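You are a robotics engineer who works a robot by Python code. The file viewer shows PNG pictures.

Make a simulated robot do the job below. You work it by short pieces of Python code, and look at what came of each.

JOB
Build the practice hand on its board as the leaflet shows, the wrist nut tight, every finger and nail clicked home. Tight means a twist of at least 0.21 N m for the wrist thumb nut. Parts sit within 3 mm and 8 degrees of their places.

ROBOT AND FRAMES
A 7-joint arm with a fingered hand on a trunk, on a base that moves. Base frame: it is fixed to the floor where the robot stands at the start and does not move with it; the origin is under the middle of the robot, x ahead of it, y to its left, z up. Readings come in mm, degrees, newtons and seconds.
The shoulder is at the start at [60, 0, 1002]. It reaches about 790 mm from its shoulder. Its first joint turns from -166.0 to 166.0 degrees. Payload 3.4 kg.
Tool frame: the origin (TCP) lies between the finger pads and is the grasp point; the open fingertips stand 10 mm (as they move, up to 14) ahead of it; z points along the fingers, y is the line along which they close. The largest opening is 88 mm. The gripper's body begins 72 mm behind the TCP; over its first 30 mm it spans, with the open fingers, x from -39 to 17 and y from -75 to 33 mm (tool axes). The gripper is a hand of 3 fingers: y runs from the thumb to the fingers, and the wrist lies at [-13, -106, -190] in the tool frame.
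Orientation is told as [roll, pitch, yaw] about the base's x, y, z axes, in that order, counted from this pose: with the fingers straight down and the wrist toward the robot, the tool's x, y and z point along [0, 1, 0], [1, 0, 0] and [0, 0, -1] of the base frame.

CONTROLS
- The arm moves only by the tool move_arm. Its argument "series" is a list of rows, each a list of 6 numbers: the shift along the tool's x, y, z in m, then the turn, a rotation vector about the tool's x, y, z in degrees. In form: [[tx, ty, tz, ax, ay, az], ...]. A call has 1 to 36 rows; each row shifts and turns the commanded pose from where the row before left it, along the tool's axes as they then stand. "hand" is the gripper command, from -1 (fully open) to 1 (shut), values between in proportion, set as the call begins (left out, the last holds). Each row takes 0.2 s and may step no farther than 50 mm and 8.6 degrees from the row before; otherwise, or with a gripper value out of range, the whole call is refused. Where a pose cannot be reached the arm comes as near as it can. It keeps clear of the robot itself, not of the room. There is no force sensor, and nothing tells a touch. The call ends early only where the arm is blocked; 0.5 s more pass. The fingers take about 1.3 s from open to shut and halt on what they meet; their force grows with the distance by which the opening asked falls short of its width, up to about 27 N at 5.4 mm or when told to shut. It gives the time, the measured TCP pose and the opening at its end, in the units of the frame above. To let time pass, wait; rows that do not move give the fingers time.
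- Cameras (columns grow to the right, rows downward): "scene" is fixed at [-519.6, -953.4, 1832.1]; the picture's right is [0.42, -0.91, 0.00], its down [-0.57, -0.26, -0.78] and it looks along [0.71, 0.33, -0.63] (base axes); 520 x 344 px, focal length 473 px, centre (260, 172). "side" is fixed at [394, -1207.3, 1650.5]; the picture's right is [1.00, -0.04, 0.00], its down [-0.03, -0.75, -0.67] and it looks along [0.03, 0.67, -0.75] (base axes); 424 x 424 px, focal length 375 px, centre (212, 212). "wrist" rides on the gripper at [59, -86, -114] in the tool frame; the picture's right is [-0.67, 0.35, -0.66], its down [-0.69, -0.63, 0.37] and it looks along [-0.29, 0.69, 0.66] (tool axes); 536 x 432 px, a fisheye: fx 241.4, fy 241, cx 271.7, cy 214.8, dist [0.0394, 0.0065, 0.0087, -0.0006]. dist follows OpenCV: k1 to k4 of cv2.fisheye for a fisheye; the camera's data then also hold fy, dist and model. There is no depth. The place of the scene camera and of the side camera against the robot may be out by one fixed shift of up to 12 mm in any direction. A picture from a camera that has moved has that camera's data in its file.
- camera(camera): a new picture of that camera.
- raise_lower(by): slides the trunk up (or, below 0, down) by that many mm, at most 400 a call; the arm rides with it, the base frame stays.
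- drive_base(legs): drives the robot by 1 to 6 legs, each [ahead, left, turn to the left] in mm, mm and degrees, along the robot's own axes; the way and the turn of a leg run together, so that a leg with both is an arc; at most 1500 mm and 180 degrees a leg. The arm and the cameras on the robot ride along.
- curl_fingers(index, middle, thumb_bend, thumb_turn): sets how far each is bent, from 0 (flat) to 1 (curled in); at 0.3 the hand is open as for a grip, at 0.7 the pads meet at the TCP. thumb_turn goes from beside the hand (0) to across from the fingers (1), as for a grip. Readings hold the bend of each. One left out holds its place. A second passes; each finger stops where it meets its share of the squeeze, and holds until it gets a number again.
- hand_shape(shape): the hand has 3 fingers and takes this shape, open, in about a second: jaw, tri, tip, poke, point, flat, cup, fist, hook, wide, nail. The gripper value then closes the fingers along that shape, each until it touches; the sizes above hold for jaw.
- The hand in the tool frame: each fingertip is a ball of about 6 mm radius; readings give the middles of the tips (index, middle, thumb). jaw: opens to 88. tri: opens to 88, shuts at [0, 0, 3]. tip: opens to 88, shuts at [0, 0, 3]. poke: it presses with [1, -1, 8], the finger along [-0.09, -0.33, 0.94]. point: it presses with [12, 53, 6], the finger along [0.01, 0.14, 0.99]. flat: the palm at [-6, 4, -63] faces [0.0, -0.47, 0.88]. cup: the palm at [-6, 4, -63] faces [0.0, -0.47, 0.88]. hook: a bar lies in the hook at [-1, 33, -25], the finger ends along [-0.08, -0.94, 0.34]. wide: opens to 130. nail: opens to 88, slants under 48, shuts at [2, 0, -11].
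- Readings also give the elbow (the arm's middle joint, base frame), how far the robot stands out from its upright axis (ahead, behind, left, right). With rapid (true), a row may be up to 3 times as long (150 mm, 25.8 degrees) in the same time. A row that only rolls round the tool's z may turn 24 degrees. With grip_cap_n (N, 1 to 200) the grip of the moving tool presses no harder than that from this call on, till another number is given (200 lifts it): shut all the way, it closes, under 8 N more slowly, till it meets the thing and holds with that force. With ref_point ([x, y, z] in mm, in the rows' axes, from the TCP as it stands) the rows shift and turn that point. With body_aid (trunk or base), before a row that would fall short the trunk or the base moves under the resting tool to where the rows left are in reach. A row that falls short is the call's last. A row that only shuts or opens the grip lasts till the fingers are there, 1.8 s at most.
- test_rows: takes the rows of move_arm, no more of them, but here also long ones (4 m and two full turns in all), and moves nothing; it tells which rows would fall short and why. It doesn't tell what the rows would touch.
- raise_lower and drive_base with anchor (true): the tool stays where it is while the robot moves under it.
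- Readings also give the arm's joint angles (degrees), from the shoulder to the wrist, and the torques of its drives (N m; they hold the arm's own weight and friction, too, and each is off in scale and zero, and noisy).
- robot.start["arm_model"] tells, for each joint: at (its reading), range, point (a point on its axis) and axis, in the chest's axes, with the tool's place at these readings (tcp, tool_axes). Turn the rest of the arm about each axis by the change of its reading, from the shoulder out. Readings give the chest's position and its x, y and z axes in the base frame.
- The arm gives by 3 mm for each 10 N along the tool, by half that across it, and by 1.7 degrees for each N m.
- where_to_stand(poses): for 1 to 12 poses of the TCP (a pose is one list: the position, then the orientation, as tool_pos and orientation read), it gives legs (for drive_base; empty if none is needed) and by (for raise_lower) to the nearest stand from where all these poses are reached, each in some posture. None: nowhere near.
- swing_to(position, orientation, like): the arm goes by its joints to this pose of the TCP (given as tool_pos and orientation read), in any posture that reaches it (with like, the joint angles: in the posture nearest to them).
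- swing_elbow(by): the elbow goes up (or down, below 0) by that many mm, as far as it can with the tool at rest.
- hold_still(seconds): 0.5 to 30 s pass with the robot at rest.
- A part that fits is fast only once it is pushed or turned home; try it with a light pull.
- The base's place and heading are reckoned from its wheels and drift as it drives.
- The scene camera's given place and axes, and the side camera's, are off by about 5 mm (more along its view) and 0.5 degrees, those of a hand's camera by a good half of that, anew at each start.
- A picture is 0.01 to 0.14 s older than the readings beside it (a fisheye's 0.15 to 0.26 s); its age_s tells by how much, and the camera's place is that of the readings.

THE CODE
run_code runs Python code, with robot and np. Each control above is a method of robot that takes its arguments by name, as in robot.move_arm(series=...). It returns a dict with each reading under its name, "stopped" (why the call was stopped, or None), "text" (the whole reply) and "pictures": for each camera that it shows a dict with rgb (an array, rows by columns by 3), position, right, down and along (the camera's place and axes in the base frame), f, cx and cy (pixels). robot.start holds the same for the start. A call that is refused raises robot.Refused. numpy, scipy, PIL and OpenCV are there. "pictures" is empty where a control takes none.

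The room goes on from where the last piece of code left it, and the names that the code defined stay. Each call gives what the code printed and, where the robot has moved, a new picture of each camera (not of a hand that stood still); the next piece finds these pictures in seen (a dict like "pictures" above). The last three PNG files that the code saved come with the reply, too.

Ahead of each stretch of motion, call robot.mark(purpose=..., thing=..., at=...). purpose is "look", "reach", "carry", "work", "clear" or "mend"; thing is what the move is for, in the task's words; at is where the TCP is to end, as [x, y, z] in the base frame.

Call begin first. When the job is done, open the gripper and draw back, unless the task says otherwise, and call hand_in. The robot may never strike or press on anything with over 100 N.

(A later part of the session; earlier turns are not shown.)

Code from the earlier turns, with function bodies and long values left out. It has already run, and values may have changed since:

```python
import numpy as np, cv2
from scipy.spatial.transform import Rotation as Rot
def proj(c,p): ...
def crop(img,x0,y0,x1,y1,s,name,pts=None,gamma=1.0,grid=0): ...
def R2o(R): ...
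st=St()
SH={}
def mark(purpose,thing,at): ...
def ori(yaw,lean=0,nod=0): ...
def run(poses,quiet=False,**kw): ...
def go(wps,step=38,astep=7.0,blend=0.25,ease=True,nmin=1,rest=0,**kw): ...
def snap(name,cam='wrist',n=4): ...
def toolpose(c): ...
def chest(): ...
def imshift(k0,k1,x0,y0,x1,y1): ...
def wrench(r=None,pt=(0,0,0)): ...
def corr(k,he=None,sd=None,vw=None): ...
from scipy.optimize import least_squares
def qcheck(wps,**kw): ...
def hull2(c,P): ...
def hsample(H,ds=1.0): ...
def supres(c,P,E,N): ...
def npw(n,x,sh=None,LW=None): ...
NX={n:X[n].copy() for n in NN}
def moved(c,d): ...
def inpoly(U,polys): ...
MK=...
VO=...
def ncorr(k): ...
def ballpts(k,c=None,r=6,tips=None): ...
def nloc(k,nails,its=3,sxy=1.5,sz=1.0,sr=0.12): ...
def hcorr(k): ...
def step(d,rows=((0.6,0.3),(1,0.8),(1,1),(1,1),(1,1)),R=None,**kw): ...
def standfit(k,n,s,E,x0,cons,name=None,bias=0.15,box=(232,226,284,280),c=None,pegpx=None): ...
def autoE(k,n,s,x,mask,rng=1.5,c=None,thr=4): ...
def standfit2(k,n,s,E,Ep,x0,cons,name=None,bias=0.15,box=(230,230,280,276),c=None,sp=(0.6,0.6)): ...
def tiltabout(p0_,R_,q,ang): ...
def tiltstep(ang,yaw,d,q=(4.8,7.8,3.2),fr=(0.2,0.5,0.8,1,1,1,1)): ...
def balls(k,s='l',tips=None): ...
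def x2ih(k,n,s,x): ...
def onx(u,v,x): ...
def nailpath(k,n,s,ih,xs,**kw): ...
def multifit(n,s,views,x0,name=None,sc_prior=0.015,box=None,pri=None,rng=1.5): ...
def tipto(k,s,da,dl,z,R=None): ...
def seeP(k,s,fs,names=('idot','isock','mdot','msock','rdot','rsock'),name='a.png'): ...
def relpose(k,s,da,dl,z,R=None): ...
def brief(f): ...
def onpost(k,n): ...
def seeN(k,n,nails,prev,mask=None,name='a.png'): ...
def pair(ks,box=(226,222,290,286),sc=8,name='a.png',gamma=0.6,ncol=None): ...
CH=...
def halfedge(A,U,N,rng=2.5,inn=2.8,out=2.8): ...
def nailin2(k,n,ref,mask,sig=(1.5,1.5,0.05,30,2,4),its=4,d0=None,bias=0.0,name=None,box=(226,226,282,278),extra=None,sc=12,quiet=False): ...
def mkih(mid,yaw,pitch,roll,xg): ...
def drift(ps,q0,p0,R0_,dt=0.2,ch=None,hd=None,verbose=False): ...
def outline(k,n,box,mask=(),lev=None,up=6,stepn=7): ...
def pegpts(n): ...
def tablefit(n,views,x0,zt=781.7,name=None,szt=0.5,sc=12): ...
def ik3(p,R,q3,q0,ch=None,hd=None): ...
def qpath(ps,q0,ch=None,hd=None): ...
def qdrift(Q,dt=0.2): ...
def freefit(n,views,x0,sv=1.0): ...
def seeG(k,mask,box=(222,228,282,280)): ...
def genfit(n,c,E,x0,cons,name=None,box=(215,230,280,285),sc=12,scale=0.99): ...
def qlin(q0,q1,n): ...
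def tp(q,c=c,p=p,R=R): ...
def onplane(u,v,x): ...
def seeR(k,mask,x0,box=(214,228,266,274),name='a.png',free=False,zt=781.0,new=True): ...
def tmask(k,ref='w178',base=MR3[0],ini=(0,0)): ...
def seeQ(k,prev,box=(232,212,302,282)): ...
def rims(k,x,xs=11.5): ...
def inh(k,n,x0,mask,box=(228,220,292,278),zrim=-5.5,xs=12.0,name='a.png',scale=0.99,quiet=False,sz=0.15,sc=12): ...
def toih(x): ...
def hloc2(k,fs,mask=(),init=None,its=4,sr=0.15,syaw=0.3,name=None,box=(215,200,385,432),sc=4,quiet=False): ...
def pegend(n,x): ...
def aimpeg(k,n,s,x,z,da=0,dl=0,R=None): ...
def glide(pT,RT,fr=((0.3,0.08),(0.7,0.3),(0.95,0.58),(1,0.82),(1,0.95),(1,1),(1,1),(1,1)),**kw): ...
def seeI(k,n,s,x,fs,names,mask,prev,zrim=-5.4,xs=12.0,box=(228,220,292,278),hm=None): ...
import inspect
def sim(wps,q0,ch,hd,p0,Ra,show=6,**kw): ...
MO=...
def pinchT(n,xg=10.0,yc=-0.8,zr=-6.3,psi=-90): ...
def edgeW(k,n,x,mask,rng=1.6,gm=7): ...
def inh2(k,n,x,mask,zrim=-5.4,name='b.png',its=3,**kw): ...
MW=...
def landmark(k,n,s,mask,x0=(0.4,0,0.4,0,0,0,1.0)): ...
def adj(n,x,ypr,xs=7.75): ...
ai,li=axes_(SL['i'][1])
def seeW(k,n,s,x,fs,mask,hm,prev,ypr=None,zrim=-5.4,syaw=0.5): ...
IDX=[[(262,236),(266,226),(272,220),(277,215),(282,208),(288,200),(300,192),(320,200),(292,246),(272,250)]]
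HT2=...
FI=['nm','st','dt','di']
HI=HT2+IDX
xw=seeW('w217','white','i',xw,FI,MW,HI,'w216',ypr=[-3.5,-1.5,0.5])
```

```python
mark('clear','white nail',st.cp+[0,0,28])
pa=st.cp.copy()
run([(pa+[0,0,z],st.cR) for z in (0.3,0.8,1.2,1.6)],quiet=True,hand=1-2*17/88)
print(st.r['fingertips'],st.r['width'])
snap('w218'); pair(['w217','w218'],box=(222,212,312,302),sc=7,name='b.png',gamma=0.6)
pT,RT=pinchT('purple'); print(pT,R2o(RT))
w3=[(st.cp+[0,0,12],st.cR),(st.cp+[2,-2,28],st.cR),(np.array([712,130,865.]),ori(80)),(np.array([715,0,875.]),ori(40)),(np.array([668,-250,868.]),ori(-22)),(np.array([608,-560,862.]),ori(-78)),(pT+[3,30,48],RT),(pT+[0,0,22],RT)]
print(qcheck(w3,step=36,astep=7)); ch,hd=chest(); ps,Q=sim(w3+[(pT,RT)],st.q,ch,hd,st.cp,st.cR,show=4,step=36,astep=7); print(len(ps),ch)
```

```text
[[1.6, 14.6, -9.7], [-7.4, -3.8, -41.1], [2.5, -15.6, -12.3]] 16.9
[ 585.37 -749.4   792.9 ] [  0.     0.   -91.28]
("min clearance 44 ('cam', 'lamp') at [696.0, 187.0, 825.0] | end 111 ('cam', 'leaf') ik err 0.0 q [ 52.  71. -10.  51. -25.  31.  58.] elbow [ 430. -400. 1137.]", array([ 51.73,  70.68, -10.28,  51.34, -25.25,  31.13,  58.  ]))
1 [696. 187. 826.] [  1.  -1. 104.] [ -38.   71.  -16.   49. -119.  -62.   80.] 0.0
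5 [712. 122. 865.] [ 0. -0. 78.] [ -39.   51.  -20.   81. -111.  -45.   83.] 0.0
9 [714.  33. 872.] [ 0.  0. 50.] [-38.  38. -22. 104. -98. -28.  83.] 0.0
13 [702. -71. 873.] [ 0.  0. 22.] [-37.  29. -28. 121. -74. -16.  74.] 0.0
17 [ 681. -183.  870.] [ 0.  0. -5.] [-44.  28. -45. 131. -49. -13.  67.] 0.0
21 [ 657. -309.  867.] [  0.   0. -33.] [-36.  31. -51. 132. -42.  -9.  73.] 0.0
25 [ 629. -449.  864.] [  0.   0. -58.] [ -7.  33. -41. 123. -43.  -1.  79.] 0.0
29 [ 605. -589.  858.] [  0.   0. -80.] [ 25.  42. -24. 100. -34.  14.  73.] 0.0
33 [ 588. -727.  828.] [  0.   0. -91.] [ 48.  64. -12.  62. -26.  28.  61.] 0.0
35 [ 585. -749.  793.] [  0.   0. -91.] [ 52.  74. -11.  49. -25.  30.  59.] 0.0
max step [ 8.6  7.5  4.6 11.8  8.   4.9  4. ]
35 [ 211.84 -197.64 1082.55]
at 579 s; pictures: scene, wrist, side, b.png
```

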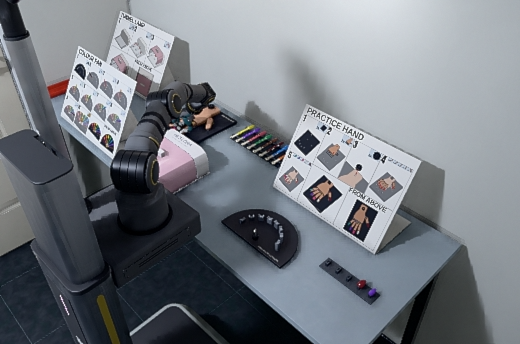

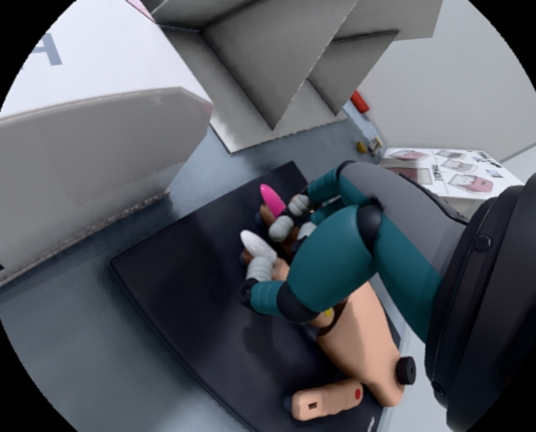

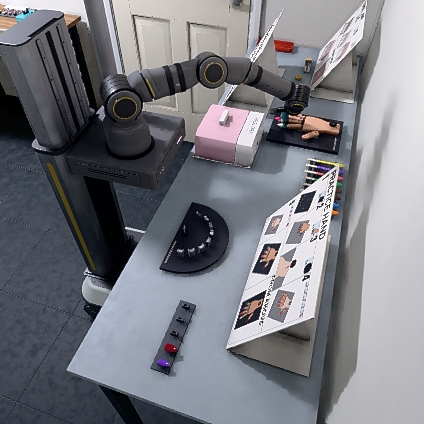

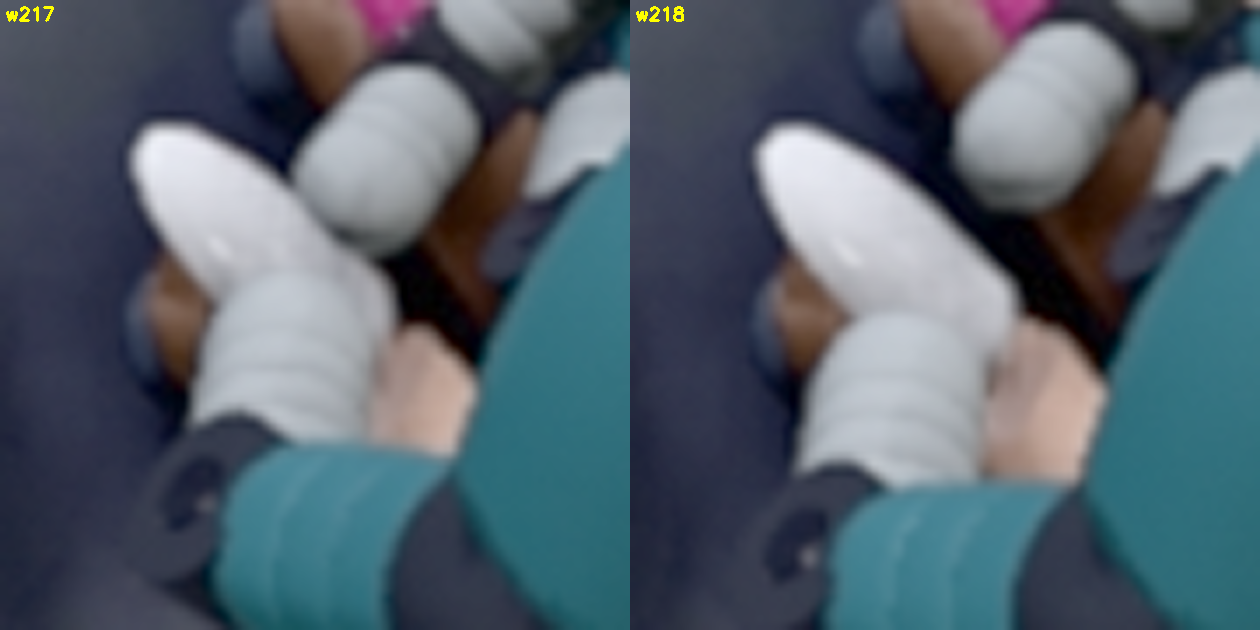

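```python
mark('reach','purple nail',pT)
w3[-2]=(w3[-2][0]+[0.5,-1.4,0],RT); w3[-1]=(w3[-1][0]+[0.5,-1.4,0],RT)
go(w3,step=38,astep=7,quiet=True,rest=2)
print(st.p,st.cp,st.q,st.r['stopped'],st.r['time_s'])
snap('w219'); VO['w219']=VO['w204'].copy(); c=ncorr('w219')
crop(SH['w219']['rgb']*1.0,150,170,330,400,4,'a.png',gamma=0.7,grid=20,pts=np.vstack([hsample(hull2(c,npw(m,NX[m])),2)[0] for m in ('red','purple')]))
```

```text
[ 583.6  -749.2   815.75] [ 585.87 -750.8   814.9 ] [ 51.   70.3 -12.1  52.3 -22.4  30.3  56.4] None 586.6
at 587 s; pictures: scene, wrist, side, a.png
```

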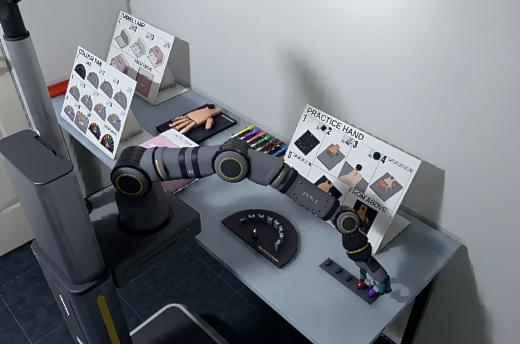

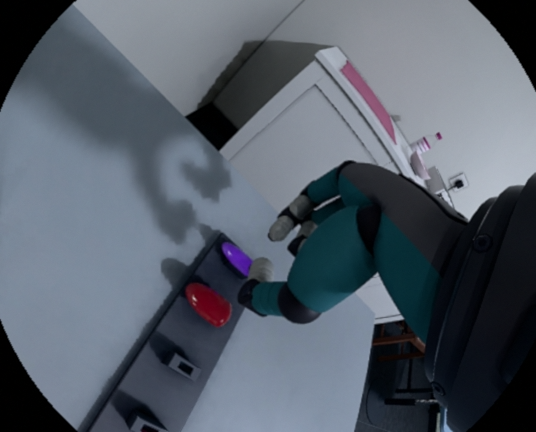

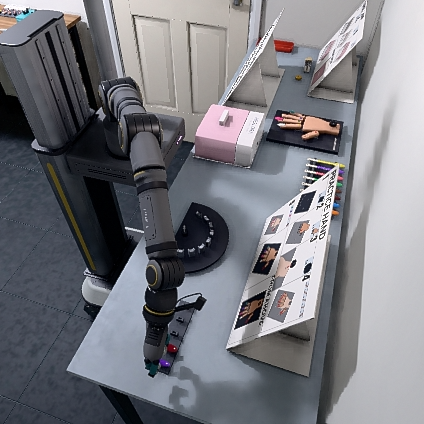

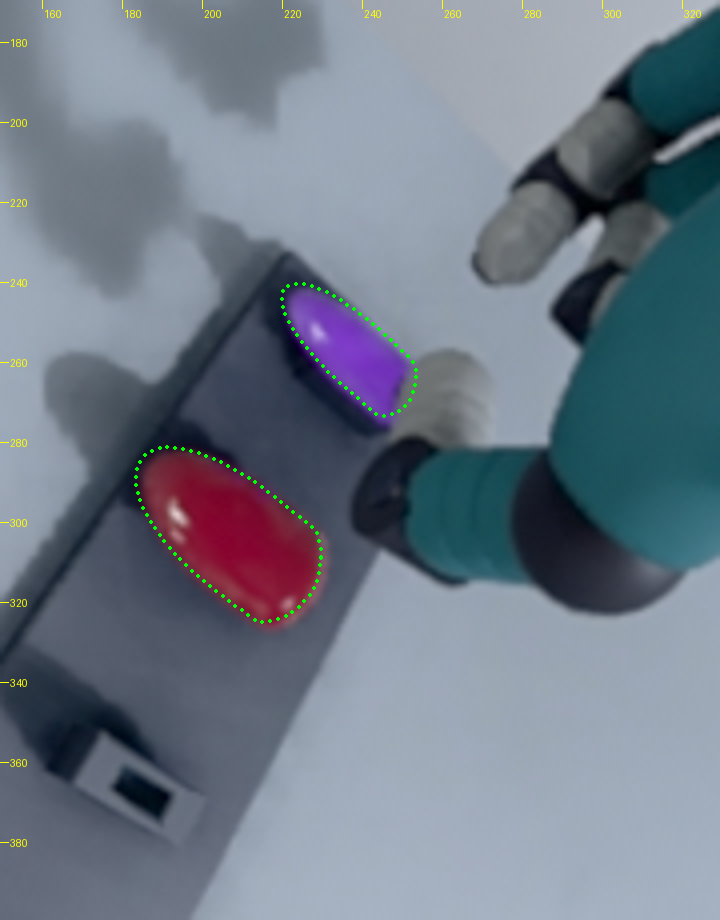

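```python
def nloc2(k,nails,mask,init,its=3,sxy=2.5,sz=1.5,sr=0.12,nb=0.1):
    c0=corr(k); d=np.array(init,float); d0=d.copy(); d0[3:]=0; P={n:npw(n,NX[n]) for n in nails}; im=c0['rgb'].astype(float)
    for it in range(its):
        c=moved(c0,d); D=[]
        for n in nails:
            U,N=hsample(hull2(c,P[n]),1.2); m=~inpoly(U,mask)&(U[:,1]<428); U,N=U[m],N[m]
            E,g=halfedge(CH[n](im),U,N,3.5 if it<1 else 1.5); m=g>0.45*np.median(g); D.append((n,E[m],N[m]))
        def f(d):
            c=moved(c0,d); return np.concatenate([(supres(c,P[n],E,N)-nb)/0.35 for n,E,N in D]+[(d-d0)/[sxy,sxy,sz,sr,sr,sr*2]])
        sol=least_squares(f,d,loss='soft_l1',f_scale=1.5); d=sol.x
    VO[k]=d; p,R=toolpose(ncorr(k)); print('nloc2',k,np.round(d,2),'rms',round(np.sqrt(np.mean(sol.fun**2)),2),'sd',np.sqrt(np.diag(np.linalg.inv(sol.jac.T@sol.jac))).round(2),'tool',p,R2o(R)); return p,R
MO2=[[(244,282),(246,268),(250,259),(256,255),(264,254),(272,258),(274,280),(300,280),(300,320),(256,318),(235,300),(236,288)],MO[1]]
for nb in (0,0.25):
    p,R=nloc2('w219',['red','purple'],MO2,VO['w204'],nb=nb)
MK['w219']=MO2; p1,R1=nloc('w219',['red','purple'],sxy=3,sz=2)
p,R=nloc2('w219',['red','purple'],MO2,VO['w204'],nb=0.1)
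print('to go',pT-p,'located-cmd',p-st.cp)
c=ncorr('w219'); crop(SH['w219']['rgb']*1.0,170,220,300,340,8,'a.png',gamma=0.7,grid=20,pts=np.vstack([hsample(hull2(c,npw(m,NX[m])),2)[0] for m in ('red','purple')]))
# thumb outline on tool planes
c0=corr('w219'); pt,Rt=toolpose(c0)
def back(px,xpl):
    s=least_squares(lambda yz:np.asarray(proj(c0,(pt+Rt@np.r_[xpl,yz])[None]))[0]-px,[-20,-20]); return s.x.round(1)
for px in [(260,268),(247,290),(238,298),(244,306),(262,315),(265,298),(296,300)]: print(px,back(np.array(px),2),back(np.array(px),10))
```

```text
nloc2 w219 [ 1.59  1.39  1.96 -0.17  0.01  0.85] rms 0.99 sd [0.1  0.07 0.15 0.15 0.12 0.14] tool [ 584.66 -749.29  816.74] [  0.08  -0.02 -90.27]
nloc2 w219 [1.99 1.66 2.61 0.07 0.03 0.93] rms 0.9 sd [0.1  0.07 0.15 0.12 0.12 0.14] tool [ 585.05 -749.03  817.38] [  0.06   0.22 -90.19]
nloc w219 [2.81 4.16 5.82 0.03 0.03 0.06] rms 1.54 tool [ 585.87 -746.53  820.6 ] [  0.06   0.18 -91.06]
nloc2 w219 [ 1.75  1.5   2.22 -0.05  0.01  0.88] rms 0.91 sd [0.1  0.07 0.15 0.11 0.12 0.13] tool [ 584.81 -749.18  817.  ] [  0.08   0.1  -90.25]
to go [  0.56  -0.22 -24.1 ] located-cmd [-1.06  1.62  2.1 ]
(260, 268) [-14.3  -9.9] [-24.6 -24.8]
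(247, 290) [-28.7  -7.7] [-36.9 -22.9]
(238, 298) [-33.1  -2.6] [-40.6 -18.6]
(244, 306) [-39.  -12.3] [-45.7 -26.8]
(262, 315) [-45.4 -29.6] [-51.1 -41.6]
(265, 298) [-36.3 -26.4] [-43.3 -38.9]
(296, 300) [-40.3 -46.8] [-46.7 -56.2]
at 587 s; pictures: a.png
```

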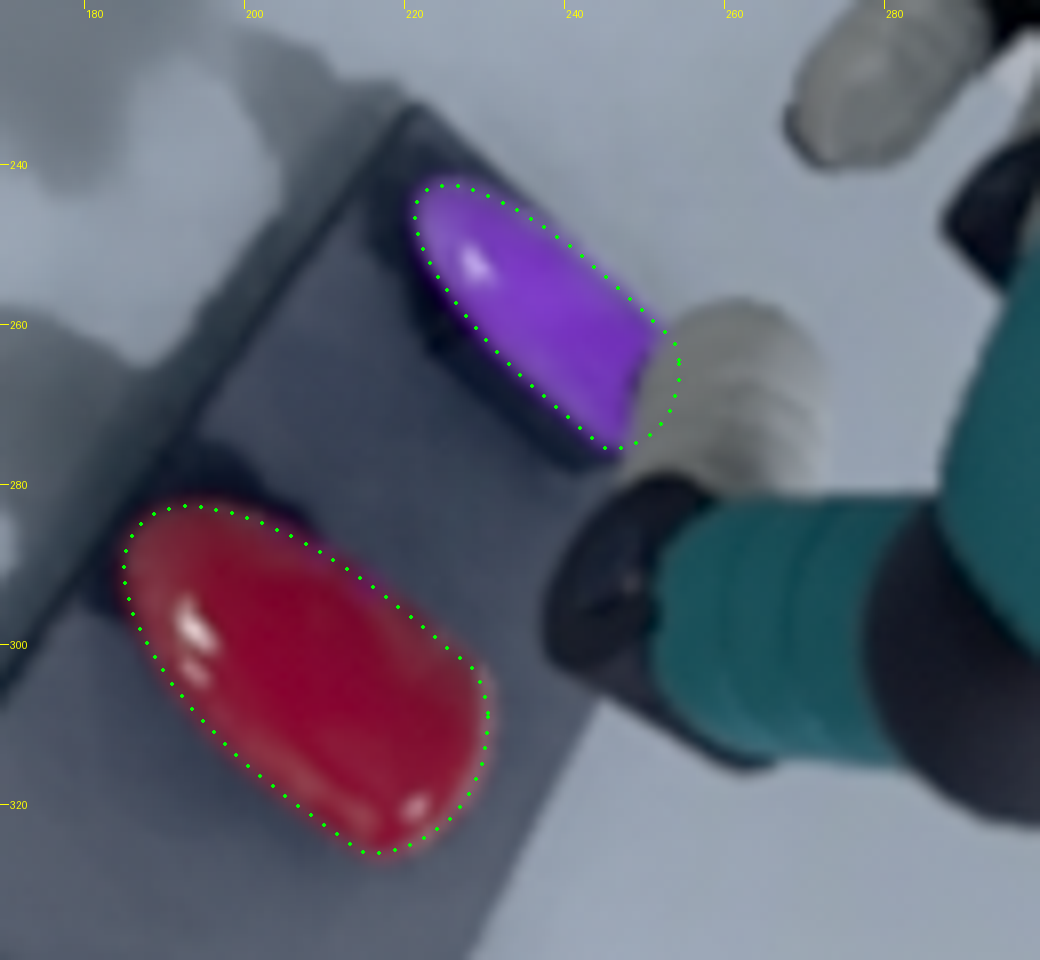

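```python
pT,RT=pinchT('purple',xg=9.6,yc=-1.2,zr=-6.6); print(pT)
p,R=nloc2('w219',['red','purple'],MO2,[0.4,1.8,0.7,0,0,0.2],sxy=0.3,sz=0.3,nb=0.0)
d=pT+[0,0,3.0]-p; print(d)
glide(st.cp+d+[-1.0,0.6,0],st.cR,fr=((0.4,0.15),(0.8,0.42),(1,0.7),(1,0.9),(1,1),(1,1),(1,1)))
def seeP(k,n,nails,mask,name='a.png',box=(190,200,310,330)):
    snap(k); print(st.r['fingertips'],st.r['width'],'read-cmd',np.round(st.p-st.cp,2),'t',st.r['time_s'])
    p,R=nloc2(k,nails,mask,[0.6,1.7,1.0,0,0,0.2],sxy=0.5,sz=0.5,nb=0.0); ih=onpost(k,n); print('nail in tool',np.round(ih[0],2),np.round(Rot.from_matrix(ih[1]).as_euler('xyz',degrees=True),2),'to go',pT-p)
    c=ncorr(k); crop(SH[k]['rgb']*1.0,*box,7,name,gamma=0.7,grid=20,pts=np.vstack([hsample(hull2(c,npw(m,NX[m])),2)[0] for m in nails]+[ballpts(k)])); return p,R
p,R=seeP('w220','purple',['red','purple'],MO2)
```

```text
[ 584.96 -749.79  792.6 ]
nloc2 w219 [ 1.53  1.37  1.87 -0.23  0.    0.84] rms 1.07 sd [0.1  0.07 0.15 0.17 0.12 0.14] tool [ 584.6  -749.32  816.65] [  0.09  -0.09 -90.28]
[  0.37  -0.47 -21.05]
[[1.6, 14.6, -9.7], [-6.9, -3.1, -39.1], [2.5, -15.6, -12.3]] 17.0 read-cmd [-0.39  1.28  1.7 ] t 588.3
nloc2 w220 [ 1.57  1.25  2.12 -0.02  0.01  0.94] rms 1.04 sd [0.08 0.08 0.11 0.1  0.11 0.11] tool [ 586.83 -748.72  796.  ] [  0.11   0.2  -90.16]
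nail in tool [-11.44  -0.32  -2.07] [179.79  -0.11   1.12] to go [-1.87 -1.07 -3.4 ]
at 588 s; pictures: scene, wrist, side, a.png
```

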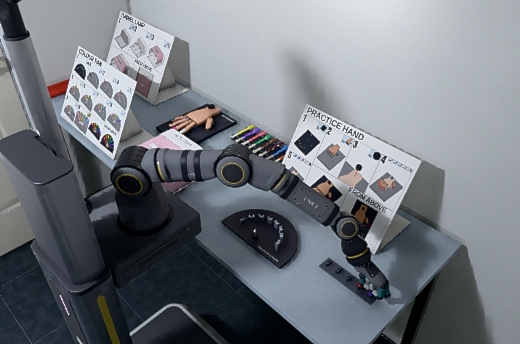

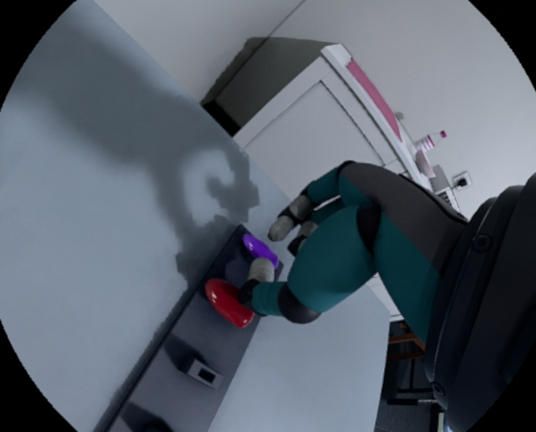

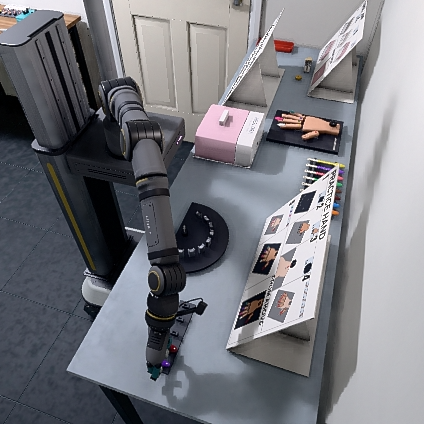

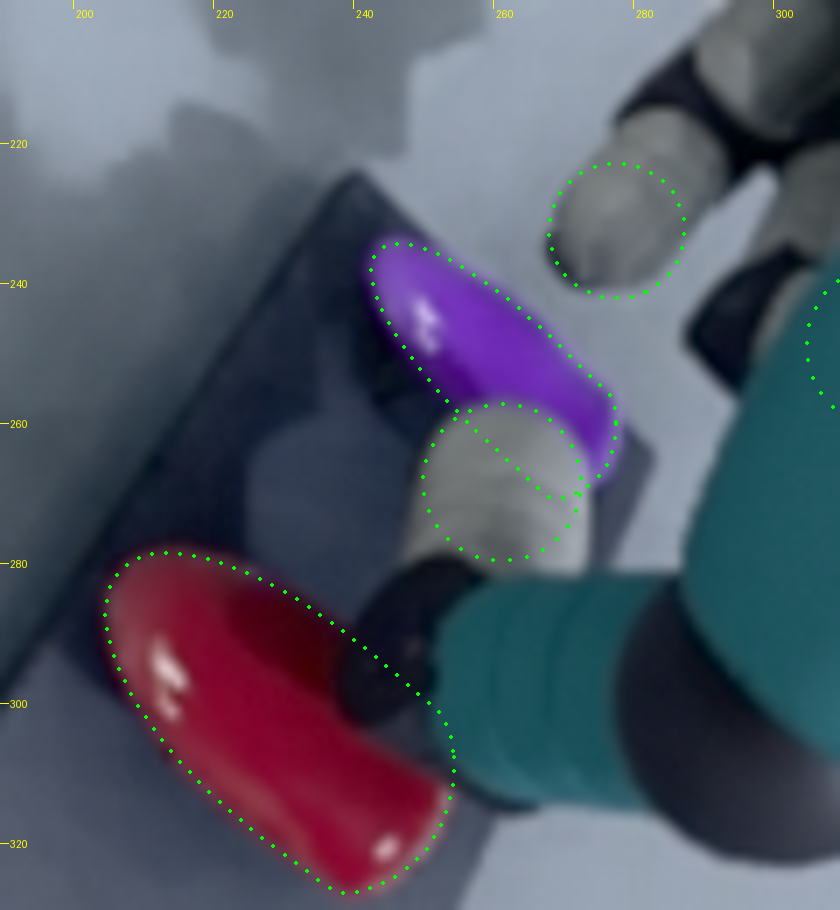

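```python
step([-1.9,-0.9,-3.2],rows=((0.6,0.35),(1,0.8),(1,1),(1,1)))
p,R=seeP('w221','purple',['red','purple'],MO2)
pair(['w207','w221'],box=(222,202,312,292),sc=7,name='b.png',gamma=0.6)
```

```text
[[1.6, 14.6, -9.7], [-6.9, -3.1, -39.1], [2.5, -15.6, -12.3]] 17.0 read-cmd [0.65 2.19 3.1 ] t 589.2
nloc2 w221 [ 2.35  1.57  2.82 -0.09 -0.21  0.21] rms 1.22 sd [0.09 0.09 0.12 0.12 0.18 0.11] tool [ 586.01 -749.66  795.38] [  0.34   0.13 -90.88]
nail in tool [-10.62  -1.12  -2.73] [179.87  -0.34   0.4 ] to go [-1.05 -0.13 -2.78]
at 589 s; pictures: scene, wrist, side, a.png, b.png
```

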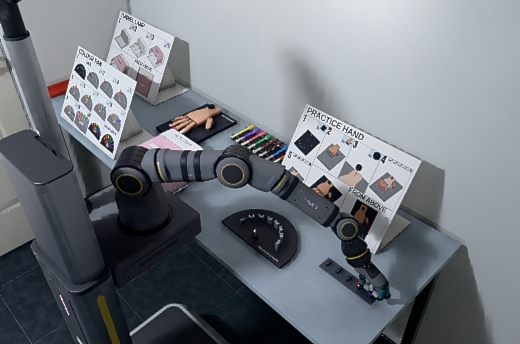

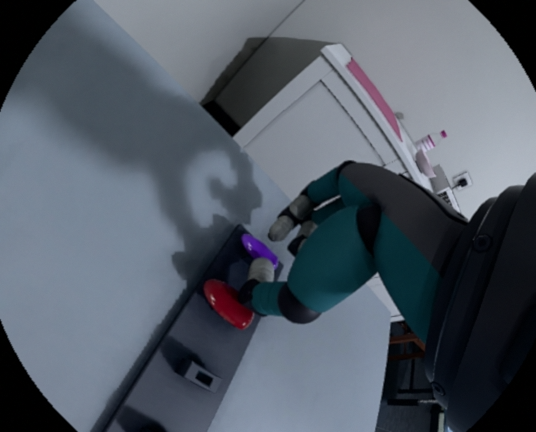

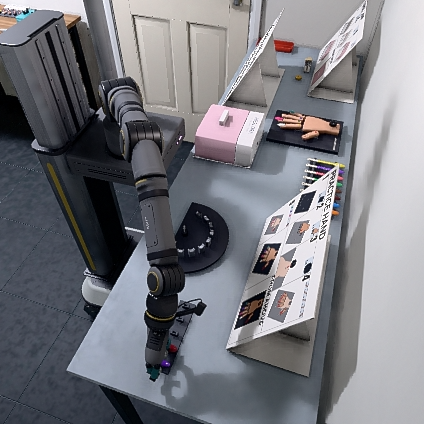

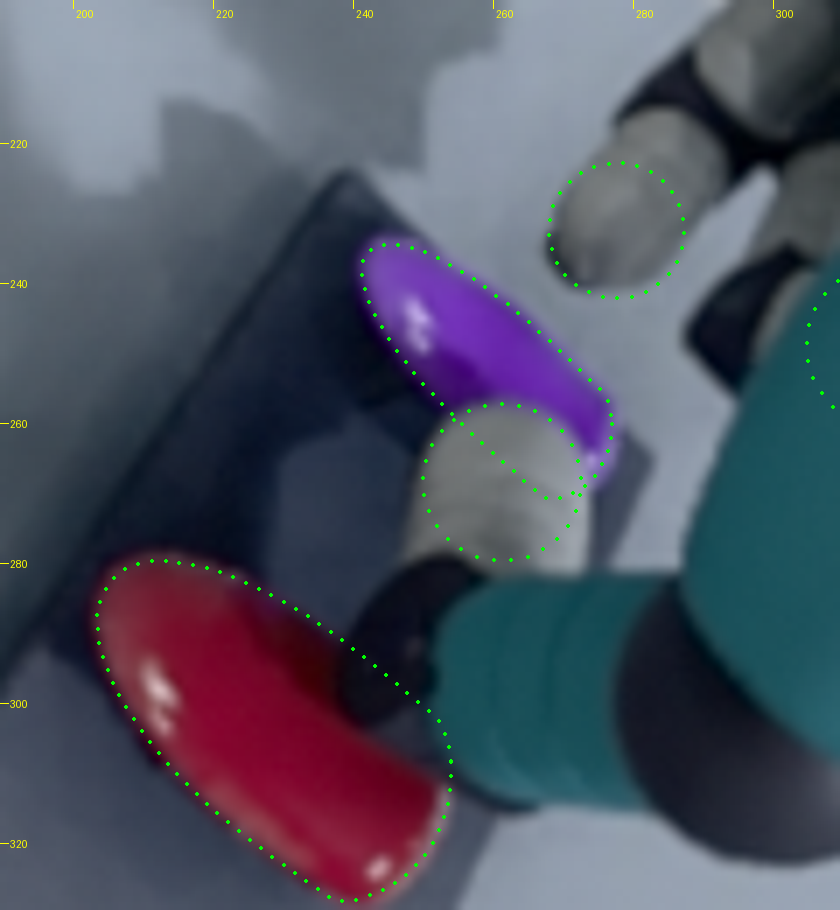

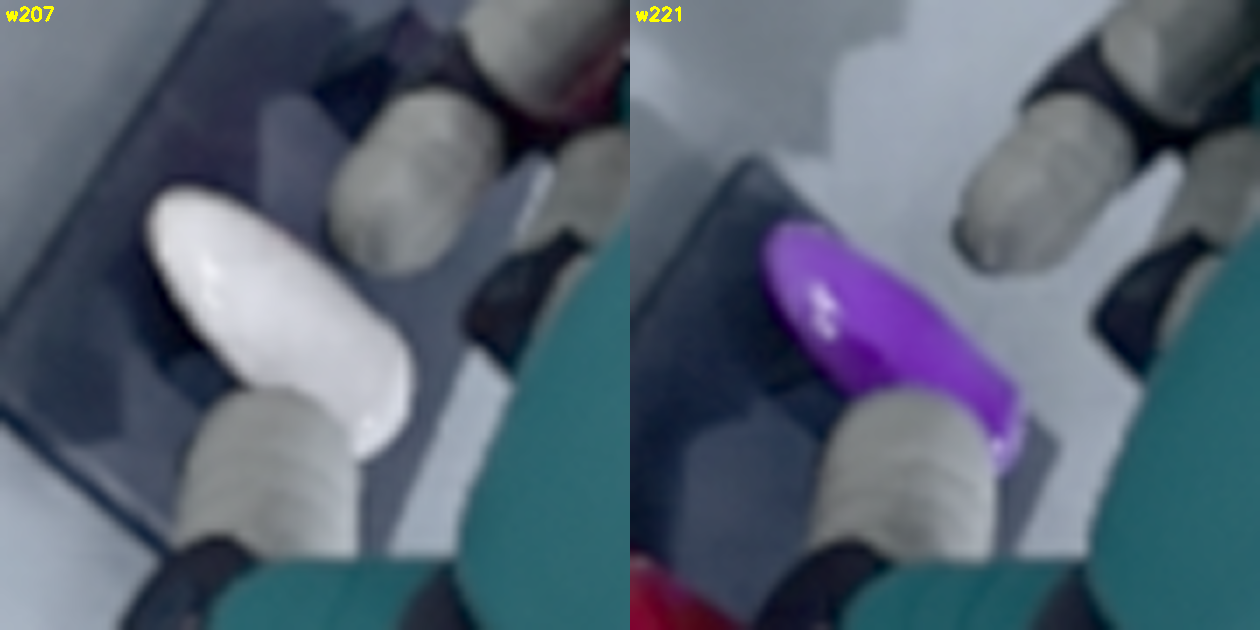

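```python
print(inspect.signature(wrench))
for k in ('w219','w220','w221'):
    r=SH[k]['r']; print(k,r['joint torques'] if 'joint torques' in r else [ (kk) for kk in r.keys()])
try:
    for k in ('w219','w220','w221'): print(k,wrench(SH[k]['r']))
except Exception as e: print(e)
for b in [(190,360,222,392),(228,218,250,232),(240,230,262,252),(202,276,225,305),(228,310,256,332),(160,330,200,375)]:
    print(b,np.round(imshift('w220','w221',*b),2))
pair(['w220','w221'],box=(170,260,290,400),sc=5,name='b.png',gamma=0.55)
```

```text
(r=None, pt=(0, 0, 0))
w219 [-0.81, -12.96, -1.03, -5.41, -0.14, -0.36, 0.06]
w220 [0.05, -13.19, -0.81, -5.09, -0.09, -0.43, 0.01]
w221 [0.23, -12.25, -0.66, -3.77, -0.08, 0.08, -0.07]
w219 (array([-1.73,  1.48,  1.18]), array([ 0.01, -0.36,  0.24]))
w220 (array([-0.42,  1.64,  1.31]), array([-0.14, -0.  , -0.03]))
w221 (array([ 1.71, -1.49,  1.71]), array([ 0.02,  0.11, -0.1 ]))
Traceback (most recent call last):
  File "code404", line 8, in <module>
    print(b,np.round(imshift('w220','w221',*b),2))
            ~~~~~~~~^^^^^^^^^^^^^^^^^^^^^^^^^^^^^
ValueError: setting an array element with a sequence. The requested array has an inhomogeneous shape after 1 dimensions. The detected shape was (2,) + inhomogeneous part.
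at 589 s; pictures: none, as the robot has not moved
```

```python
for b in [(190,360,222,392),(228,218,250,232),(240,230,262,252),(202,276,225,305),(228,310,256,332),(160,330,200,375)]:
    print(b,imshift('w220','w221',*b))
pair(['w220','w221'],box=(170,260,290,400),sc=5,name='b.png',gamma=0.55)
c=ncorr('w220')
for P in [np.r_[584.9,-673.6,799],np.r_[590,-748,801],np.r_[600,-711,801],np.r_[578,-711,801]]:
    q0=np.array(proj(c,P[None]))[0]; print(q0.round(0),[ (np.array(proj(c,(P-e)[None]))[0]-q0).round(2) for e in np.eye(3)])
```

```text
(190, 360, 222, 392) (array([-2.46,  2.98]), 0.993)
(228, 218, 250, 232) (array([-1.28, -0.08]), 0.969)
(240, 230, 262, 252) (array([-1.21, -0.03]), 0.995)
(202, 276, 225, 305) (array([-1.27,  1.2 ]), 0.939)
(228, 310, 256, 332) (array([-0.52,  2.07]), 0.892)
(160, 330, 200, 375) (array([-2.94,  2.48]), 0.993)
[207. 376.] [array([1.71, 0.91]), array([ 0.95, -1.9 ]), array([-0.98, -0.35])]
[262. 251.] [array([1.16, 1.06]), array([ 0.62, -1.23]), array([-1.06,  0.44])]
[220. 293.] [array([1.51, 1.17]), array([ 0.92, -1.63]), array([-1.  ,  0.23])]
[252. 316.] [array([1.35, 0.97]), array([ 0.73, -1.61]), array([-1.13,  0.1 ])]
at 589 s; pictures: b.png
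```

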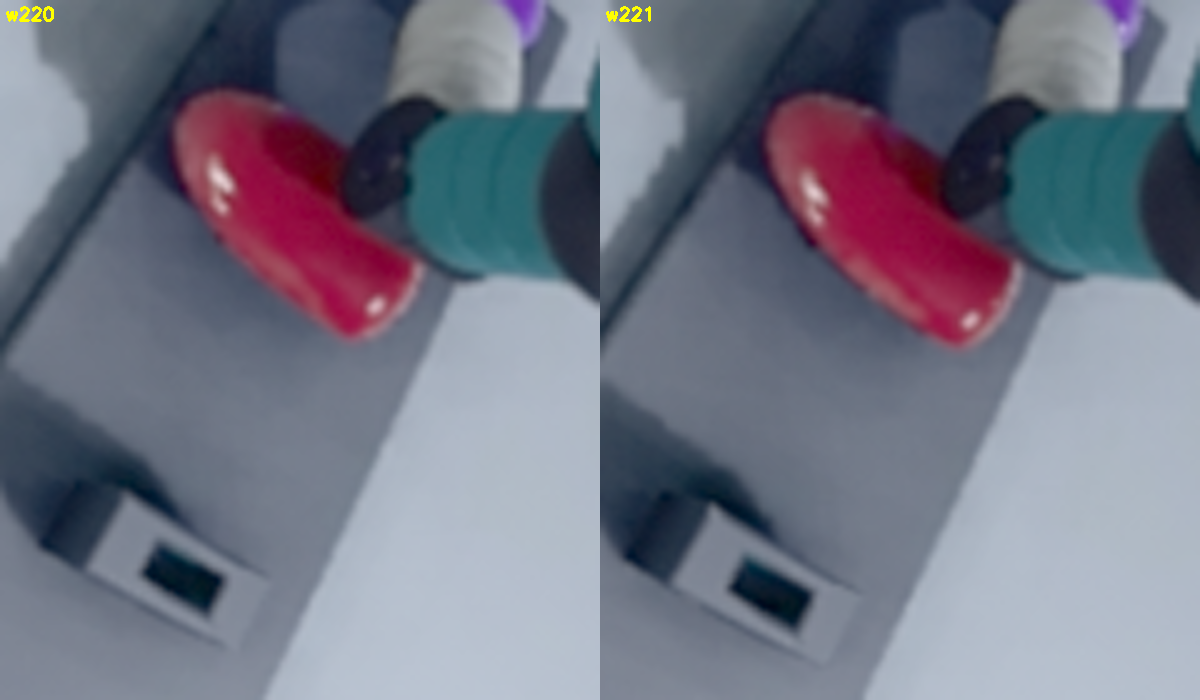

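```python
step([-0.3,0.4,-2.0],rows=((0.8,0.6),(1,1),(1,1)))
p,R=seeP('w222','purple',['red','purple'],MO2)
print('F',wrench()[0].round(1))
def relmove(k0,k1,items):
    c=ncorr(k0); A=[];b=[]
    for box,P in items:
        s=imshift(k0,k1,*box)[0]; q0=np.array(proj(c,np.array(P,float)[None]))[0]; A.append(np.array([np.array(proj(c,(np.array(P)-e)[None]))[0]-q0 for e in np.eye(3)]).T); b.append(s)
    A=np.vstack(A); b=np.concatenate(b); x=np.linalg.lstsq(A,b,rcond=None)[0]; return x.round(2),(A@x-b).round(2)
IT=[((188,360,222,394),(584.9,-673.6,799)),((238,230,260,252),(598,-748.5,801))]
print(relmove('w220','w221',IT),relmove('w221','w222',IT))
pair(['w207','w222'],box=(222,202,312,292),sc=7,name='b.png',gamma=0.6)
```

```text
[[1.6, 14.6, -9.7], [-6.9, -3.1, -39.1], [2.5, -15.6, -12.3]] 17.0 read-cmd [0.41 1.81 4.9 ] t 590.0
nloc2 w222 [ 1.35  1.79  1.42 -0.18 -0.07  0.17] rms 1.04 sd [0.09 0.09 0.12 0.14 0.12 0.11] tool [ 585.02 -749.63  794.39] [  0.29   0.06 -90.87]
nail in tool [-9.63 -1.11 -3.7 ] [179.94  -0.29   0.41] to go [-0.06 -0.16 -1.8 ]
F [ 1.  -0.5  4. ]
(array([-1.35, -1.9 , -1.62]), array([-0.06, -0.02,  0.07,  0.03])) (array([-0.81,  0.43, -0.42]), array([ 0.02,  0.01, -0.02, -0.01]))
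at 590 s; pictures: scene, wrist, side, a.png, b.png
```

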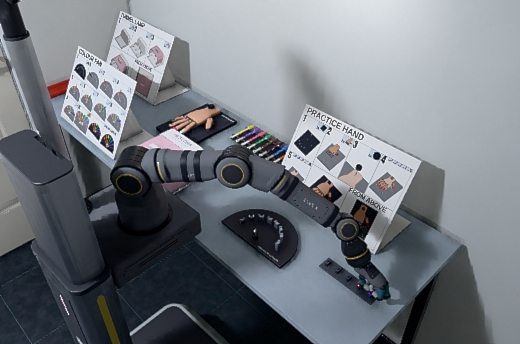

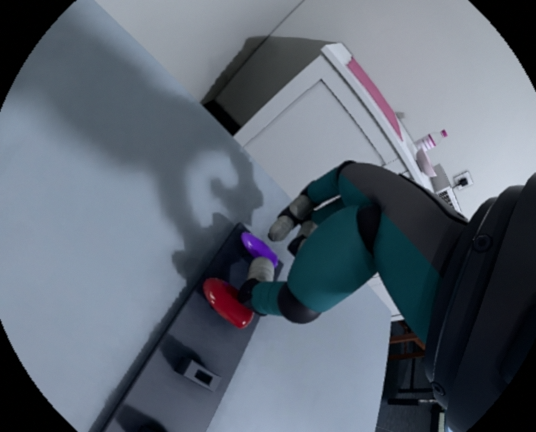

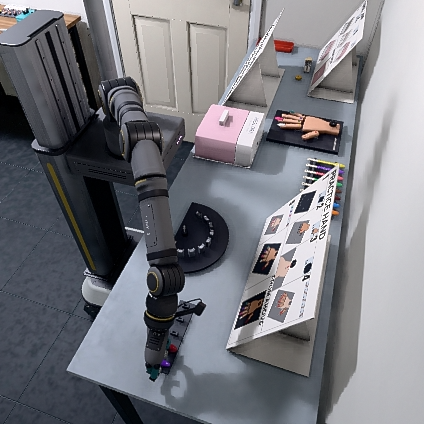

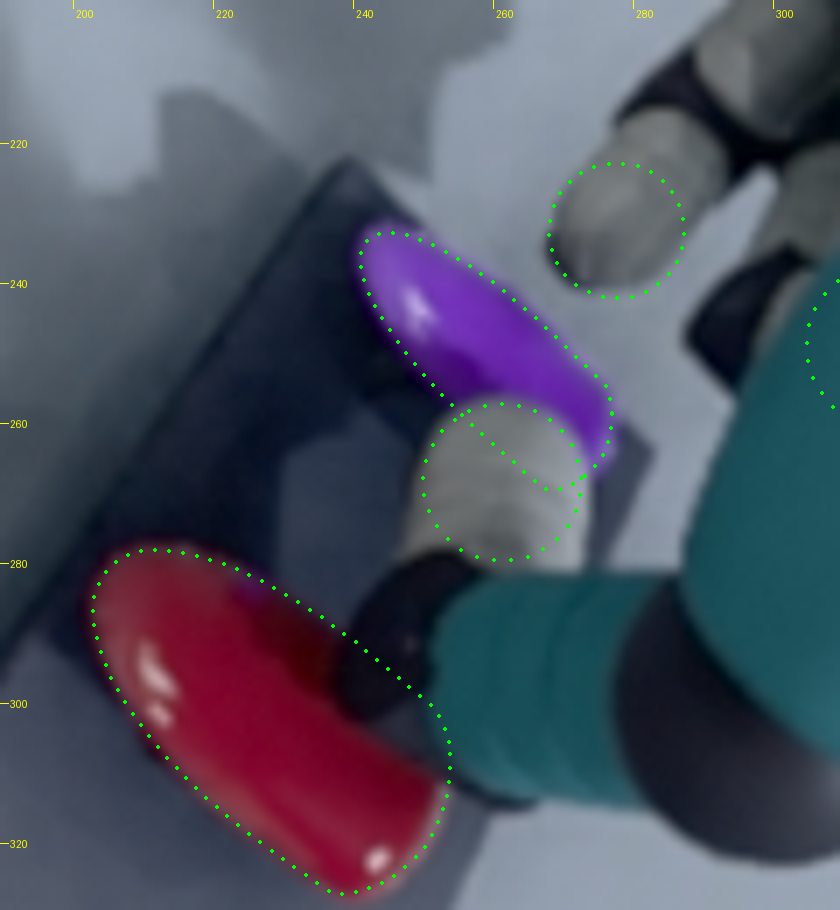

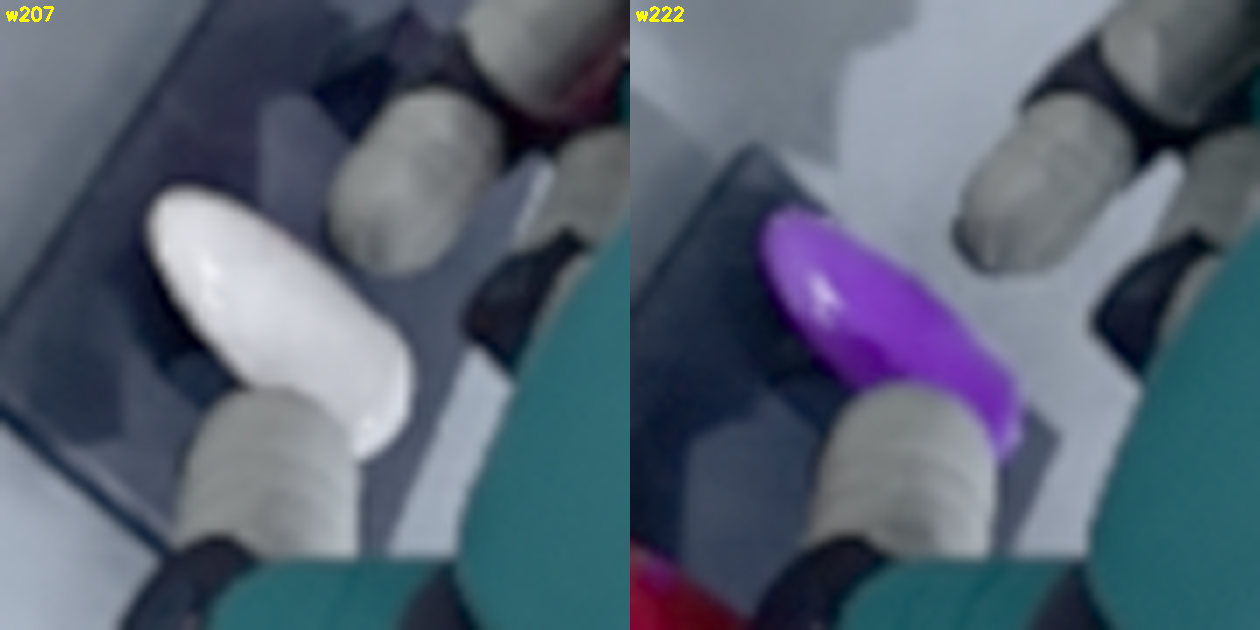

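```python
pa=st.cp.copy()
run([(pa+[0,0,z],st.cR) for z in (1.2,1.2,0.6,0,0)],quiet=True,hand=1-2*9.5/88)
MO3=[[(246,282),(247,266),(251,256),(257,252),(266,252),(274,257),(276,280),(300,280),(300,320),(256,318),(237,298),(238,286)],[(263,236),(266,224),(280,210),(300,195),(310,210),(292,238),(280,247),(268,246)]]
p,R=seeP('w223','purple',['red','purple'],MO3)
print('F',wrench()[0].round(1)); print(relmove('w222','w223',IT))
pair(['w222','w223'],box=(222,212,312,312),sc=7,name='b.png',gamma=0.6)
```

```text
[[2.8, 9.0, -11.0], [-6.9, -2.5, -44.8], [2.1, -10.9, -13.6]] 9.9 read-cmd [0.15 0.76 4.  ] t 591.1
nloc2 w223 [ 2.36  5.71  3.12 -0.35 -0.71 -1.87] rms 3.77 sd [0.14 0.16 0.21 0.24 0.4  0.19] tool [ 585.62 -745.5   795.78] [  0.94  -0.22 -92.83]
nail in tool [-10.03   3.39  -2.42] [-179.76   -0.94   -1.55] to go [-0.66 -4.29 -3.18]
F [1.1 0.3 5.1]
(array([-1.03,  1.29, -1.79]), array([ 0.08,  0.03, -0.11, -0.04]))
at 591 s; pictures: scene, wrist, side, a.png, b.png
```

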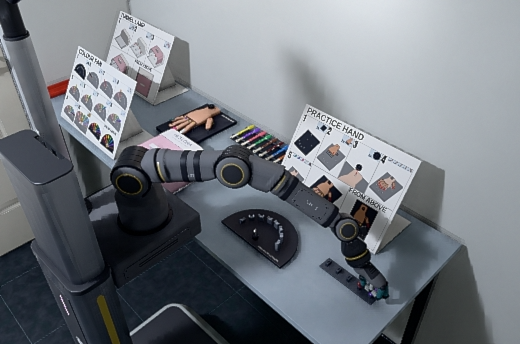

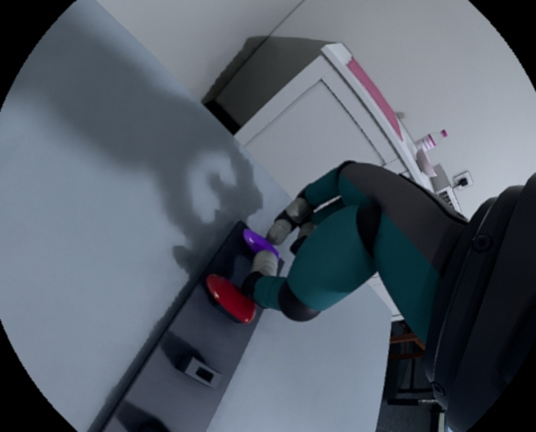

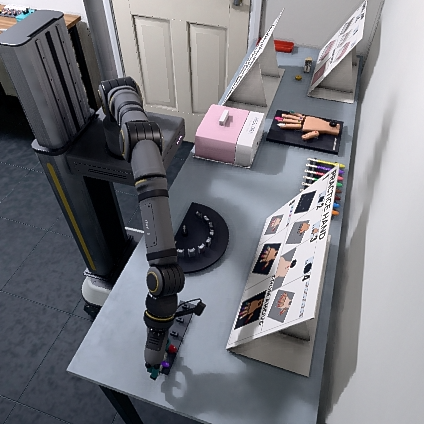

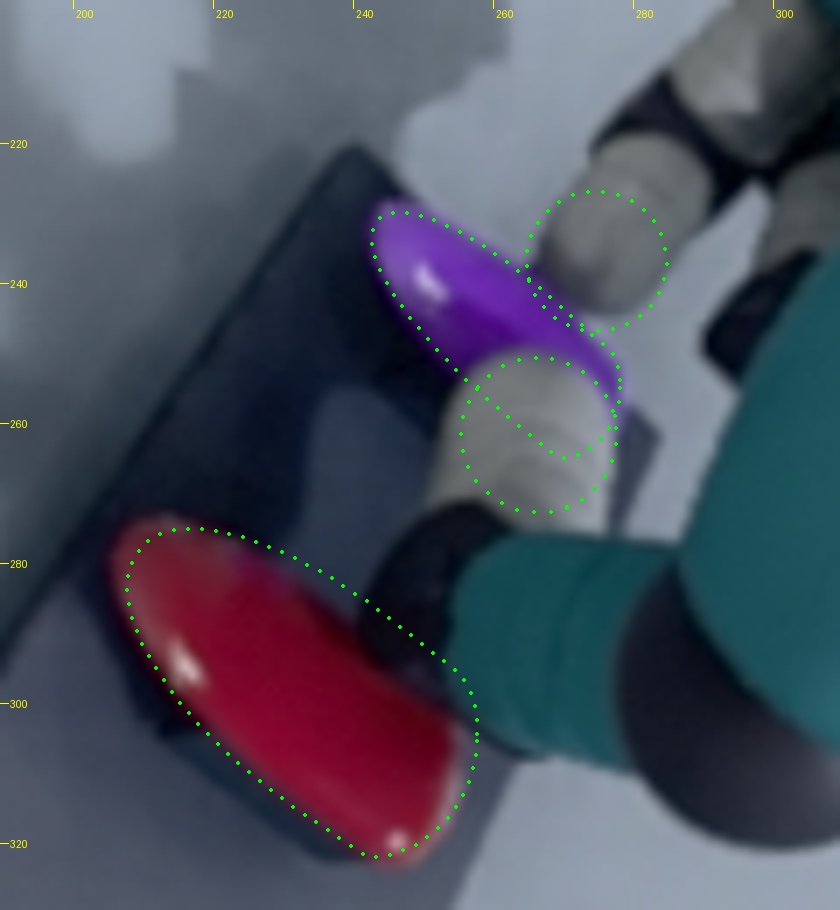

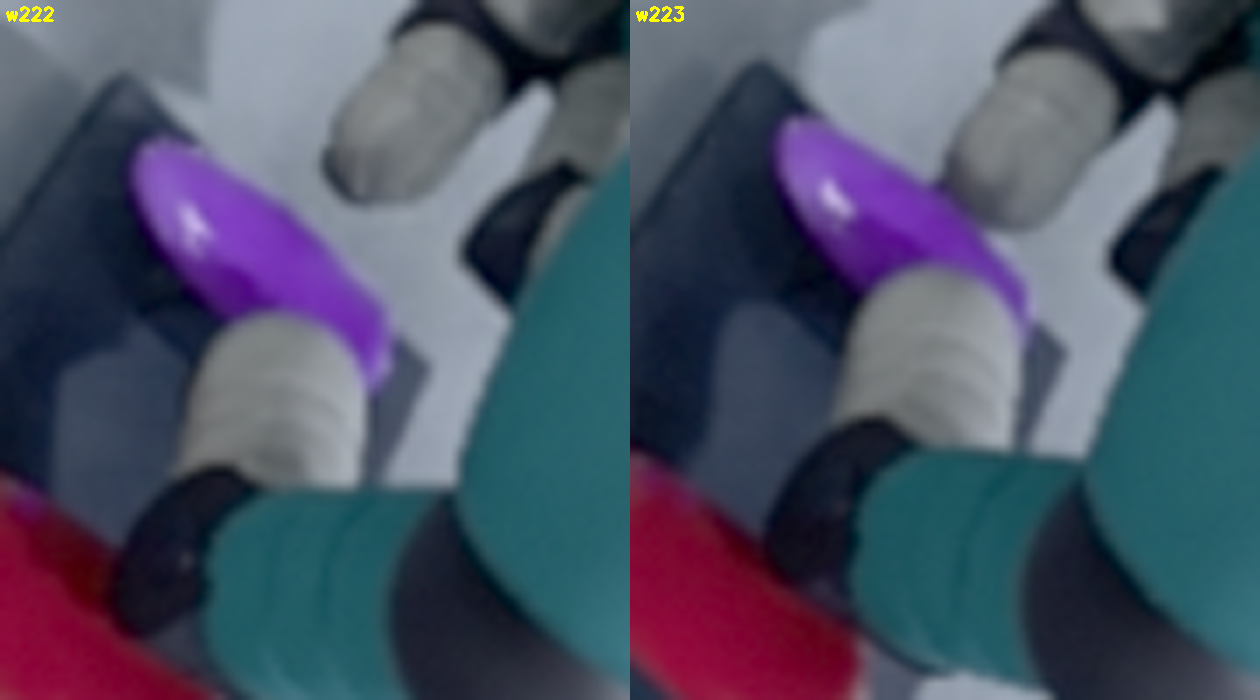

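```python
step([0.5,-1.4,0.4],rows=((0.7,0.7),(1,1),(1,1)))
snap('w224'); VO['w224']=VO['w222'].copy(); print(st.r['fingertips'],st.r['width'],'read-cmd',np.round(st.p-st.cp,2))
print('F',wrench()[0].round(1)); print(relmove('w222','w224',IT),relmove('w220','w224',IT))
pair(['w223','w224'],box=(200,212,300,332),sc=6,name='b.png',gamma=0.6)
```

```text
[[3.1, 9.5, -12.9], [-7.4, -3.0, -44.2], [2.1, -10.9, -13.6]] 10.9 read-cmd [ 0.56 -0.07  3.3 ]
F [-0.7  2.8  5.5]
(array([-0.58,  1.1 , -1.89]), array([-0.05, -0.02,  0.06,  0.02])) (array([-2.76, -0.38, -3.89]), array([-0.06, -0.02,  0.07,  0.03]))
at 592 s; pictures: scene, wrist, side, b.png
```

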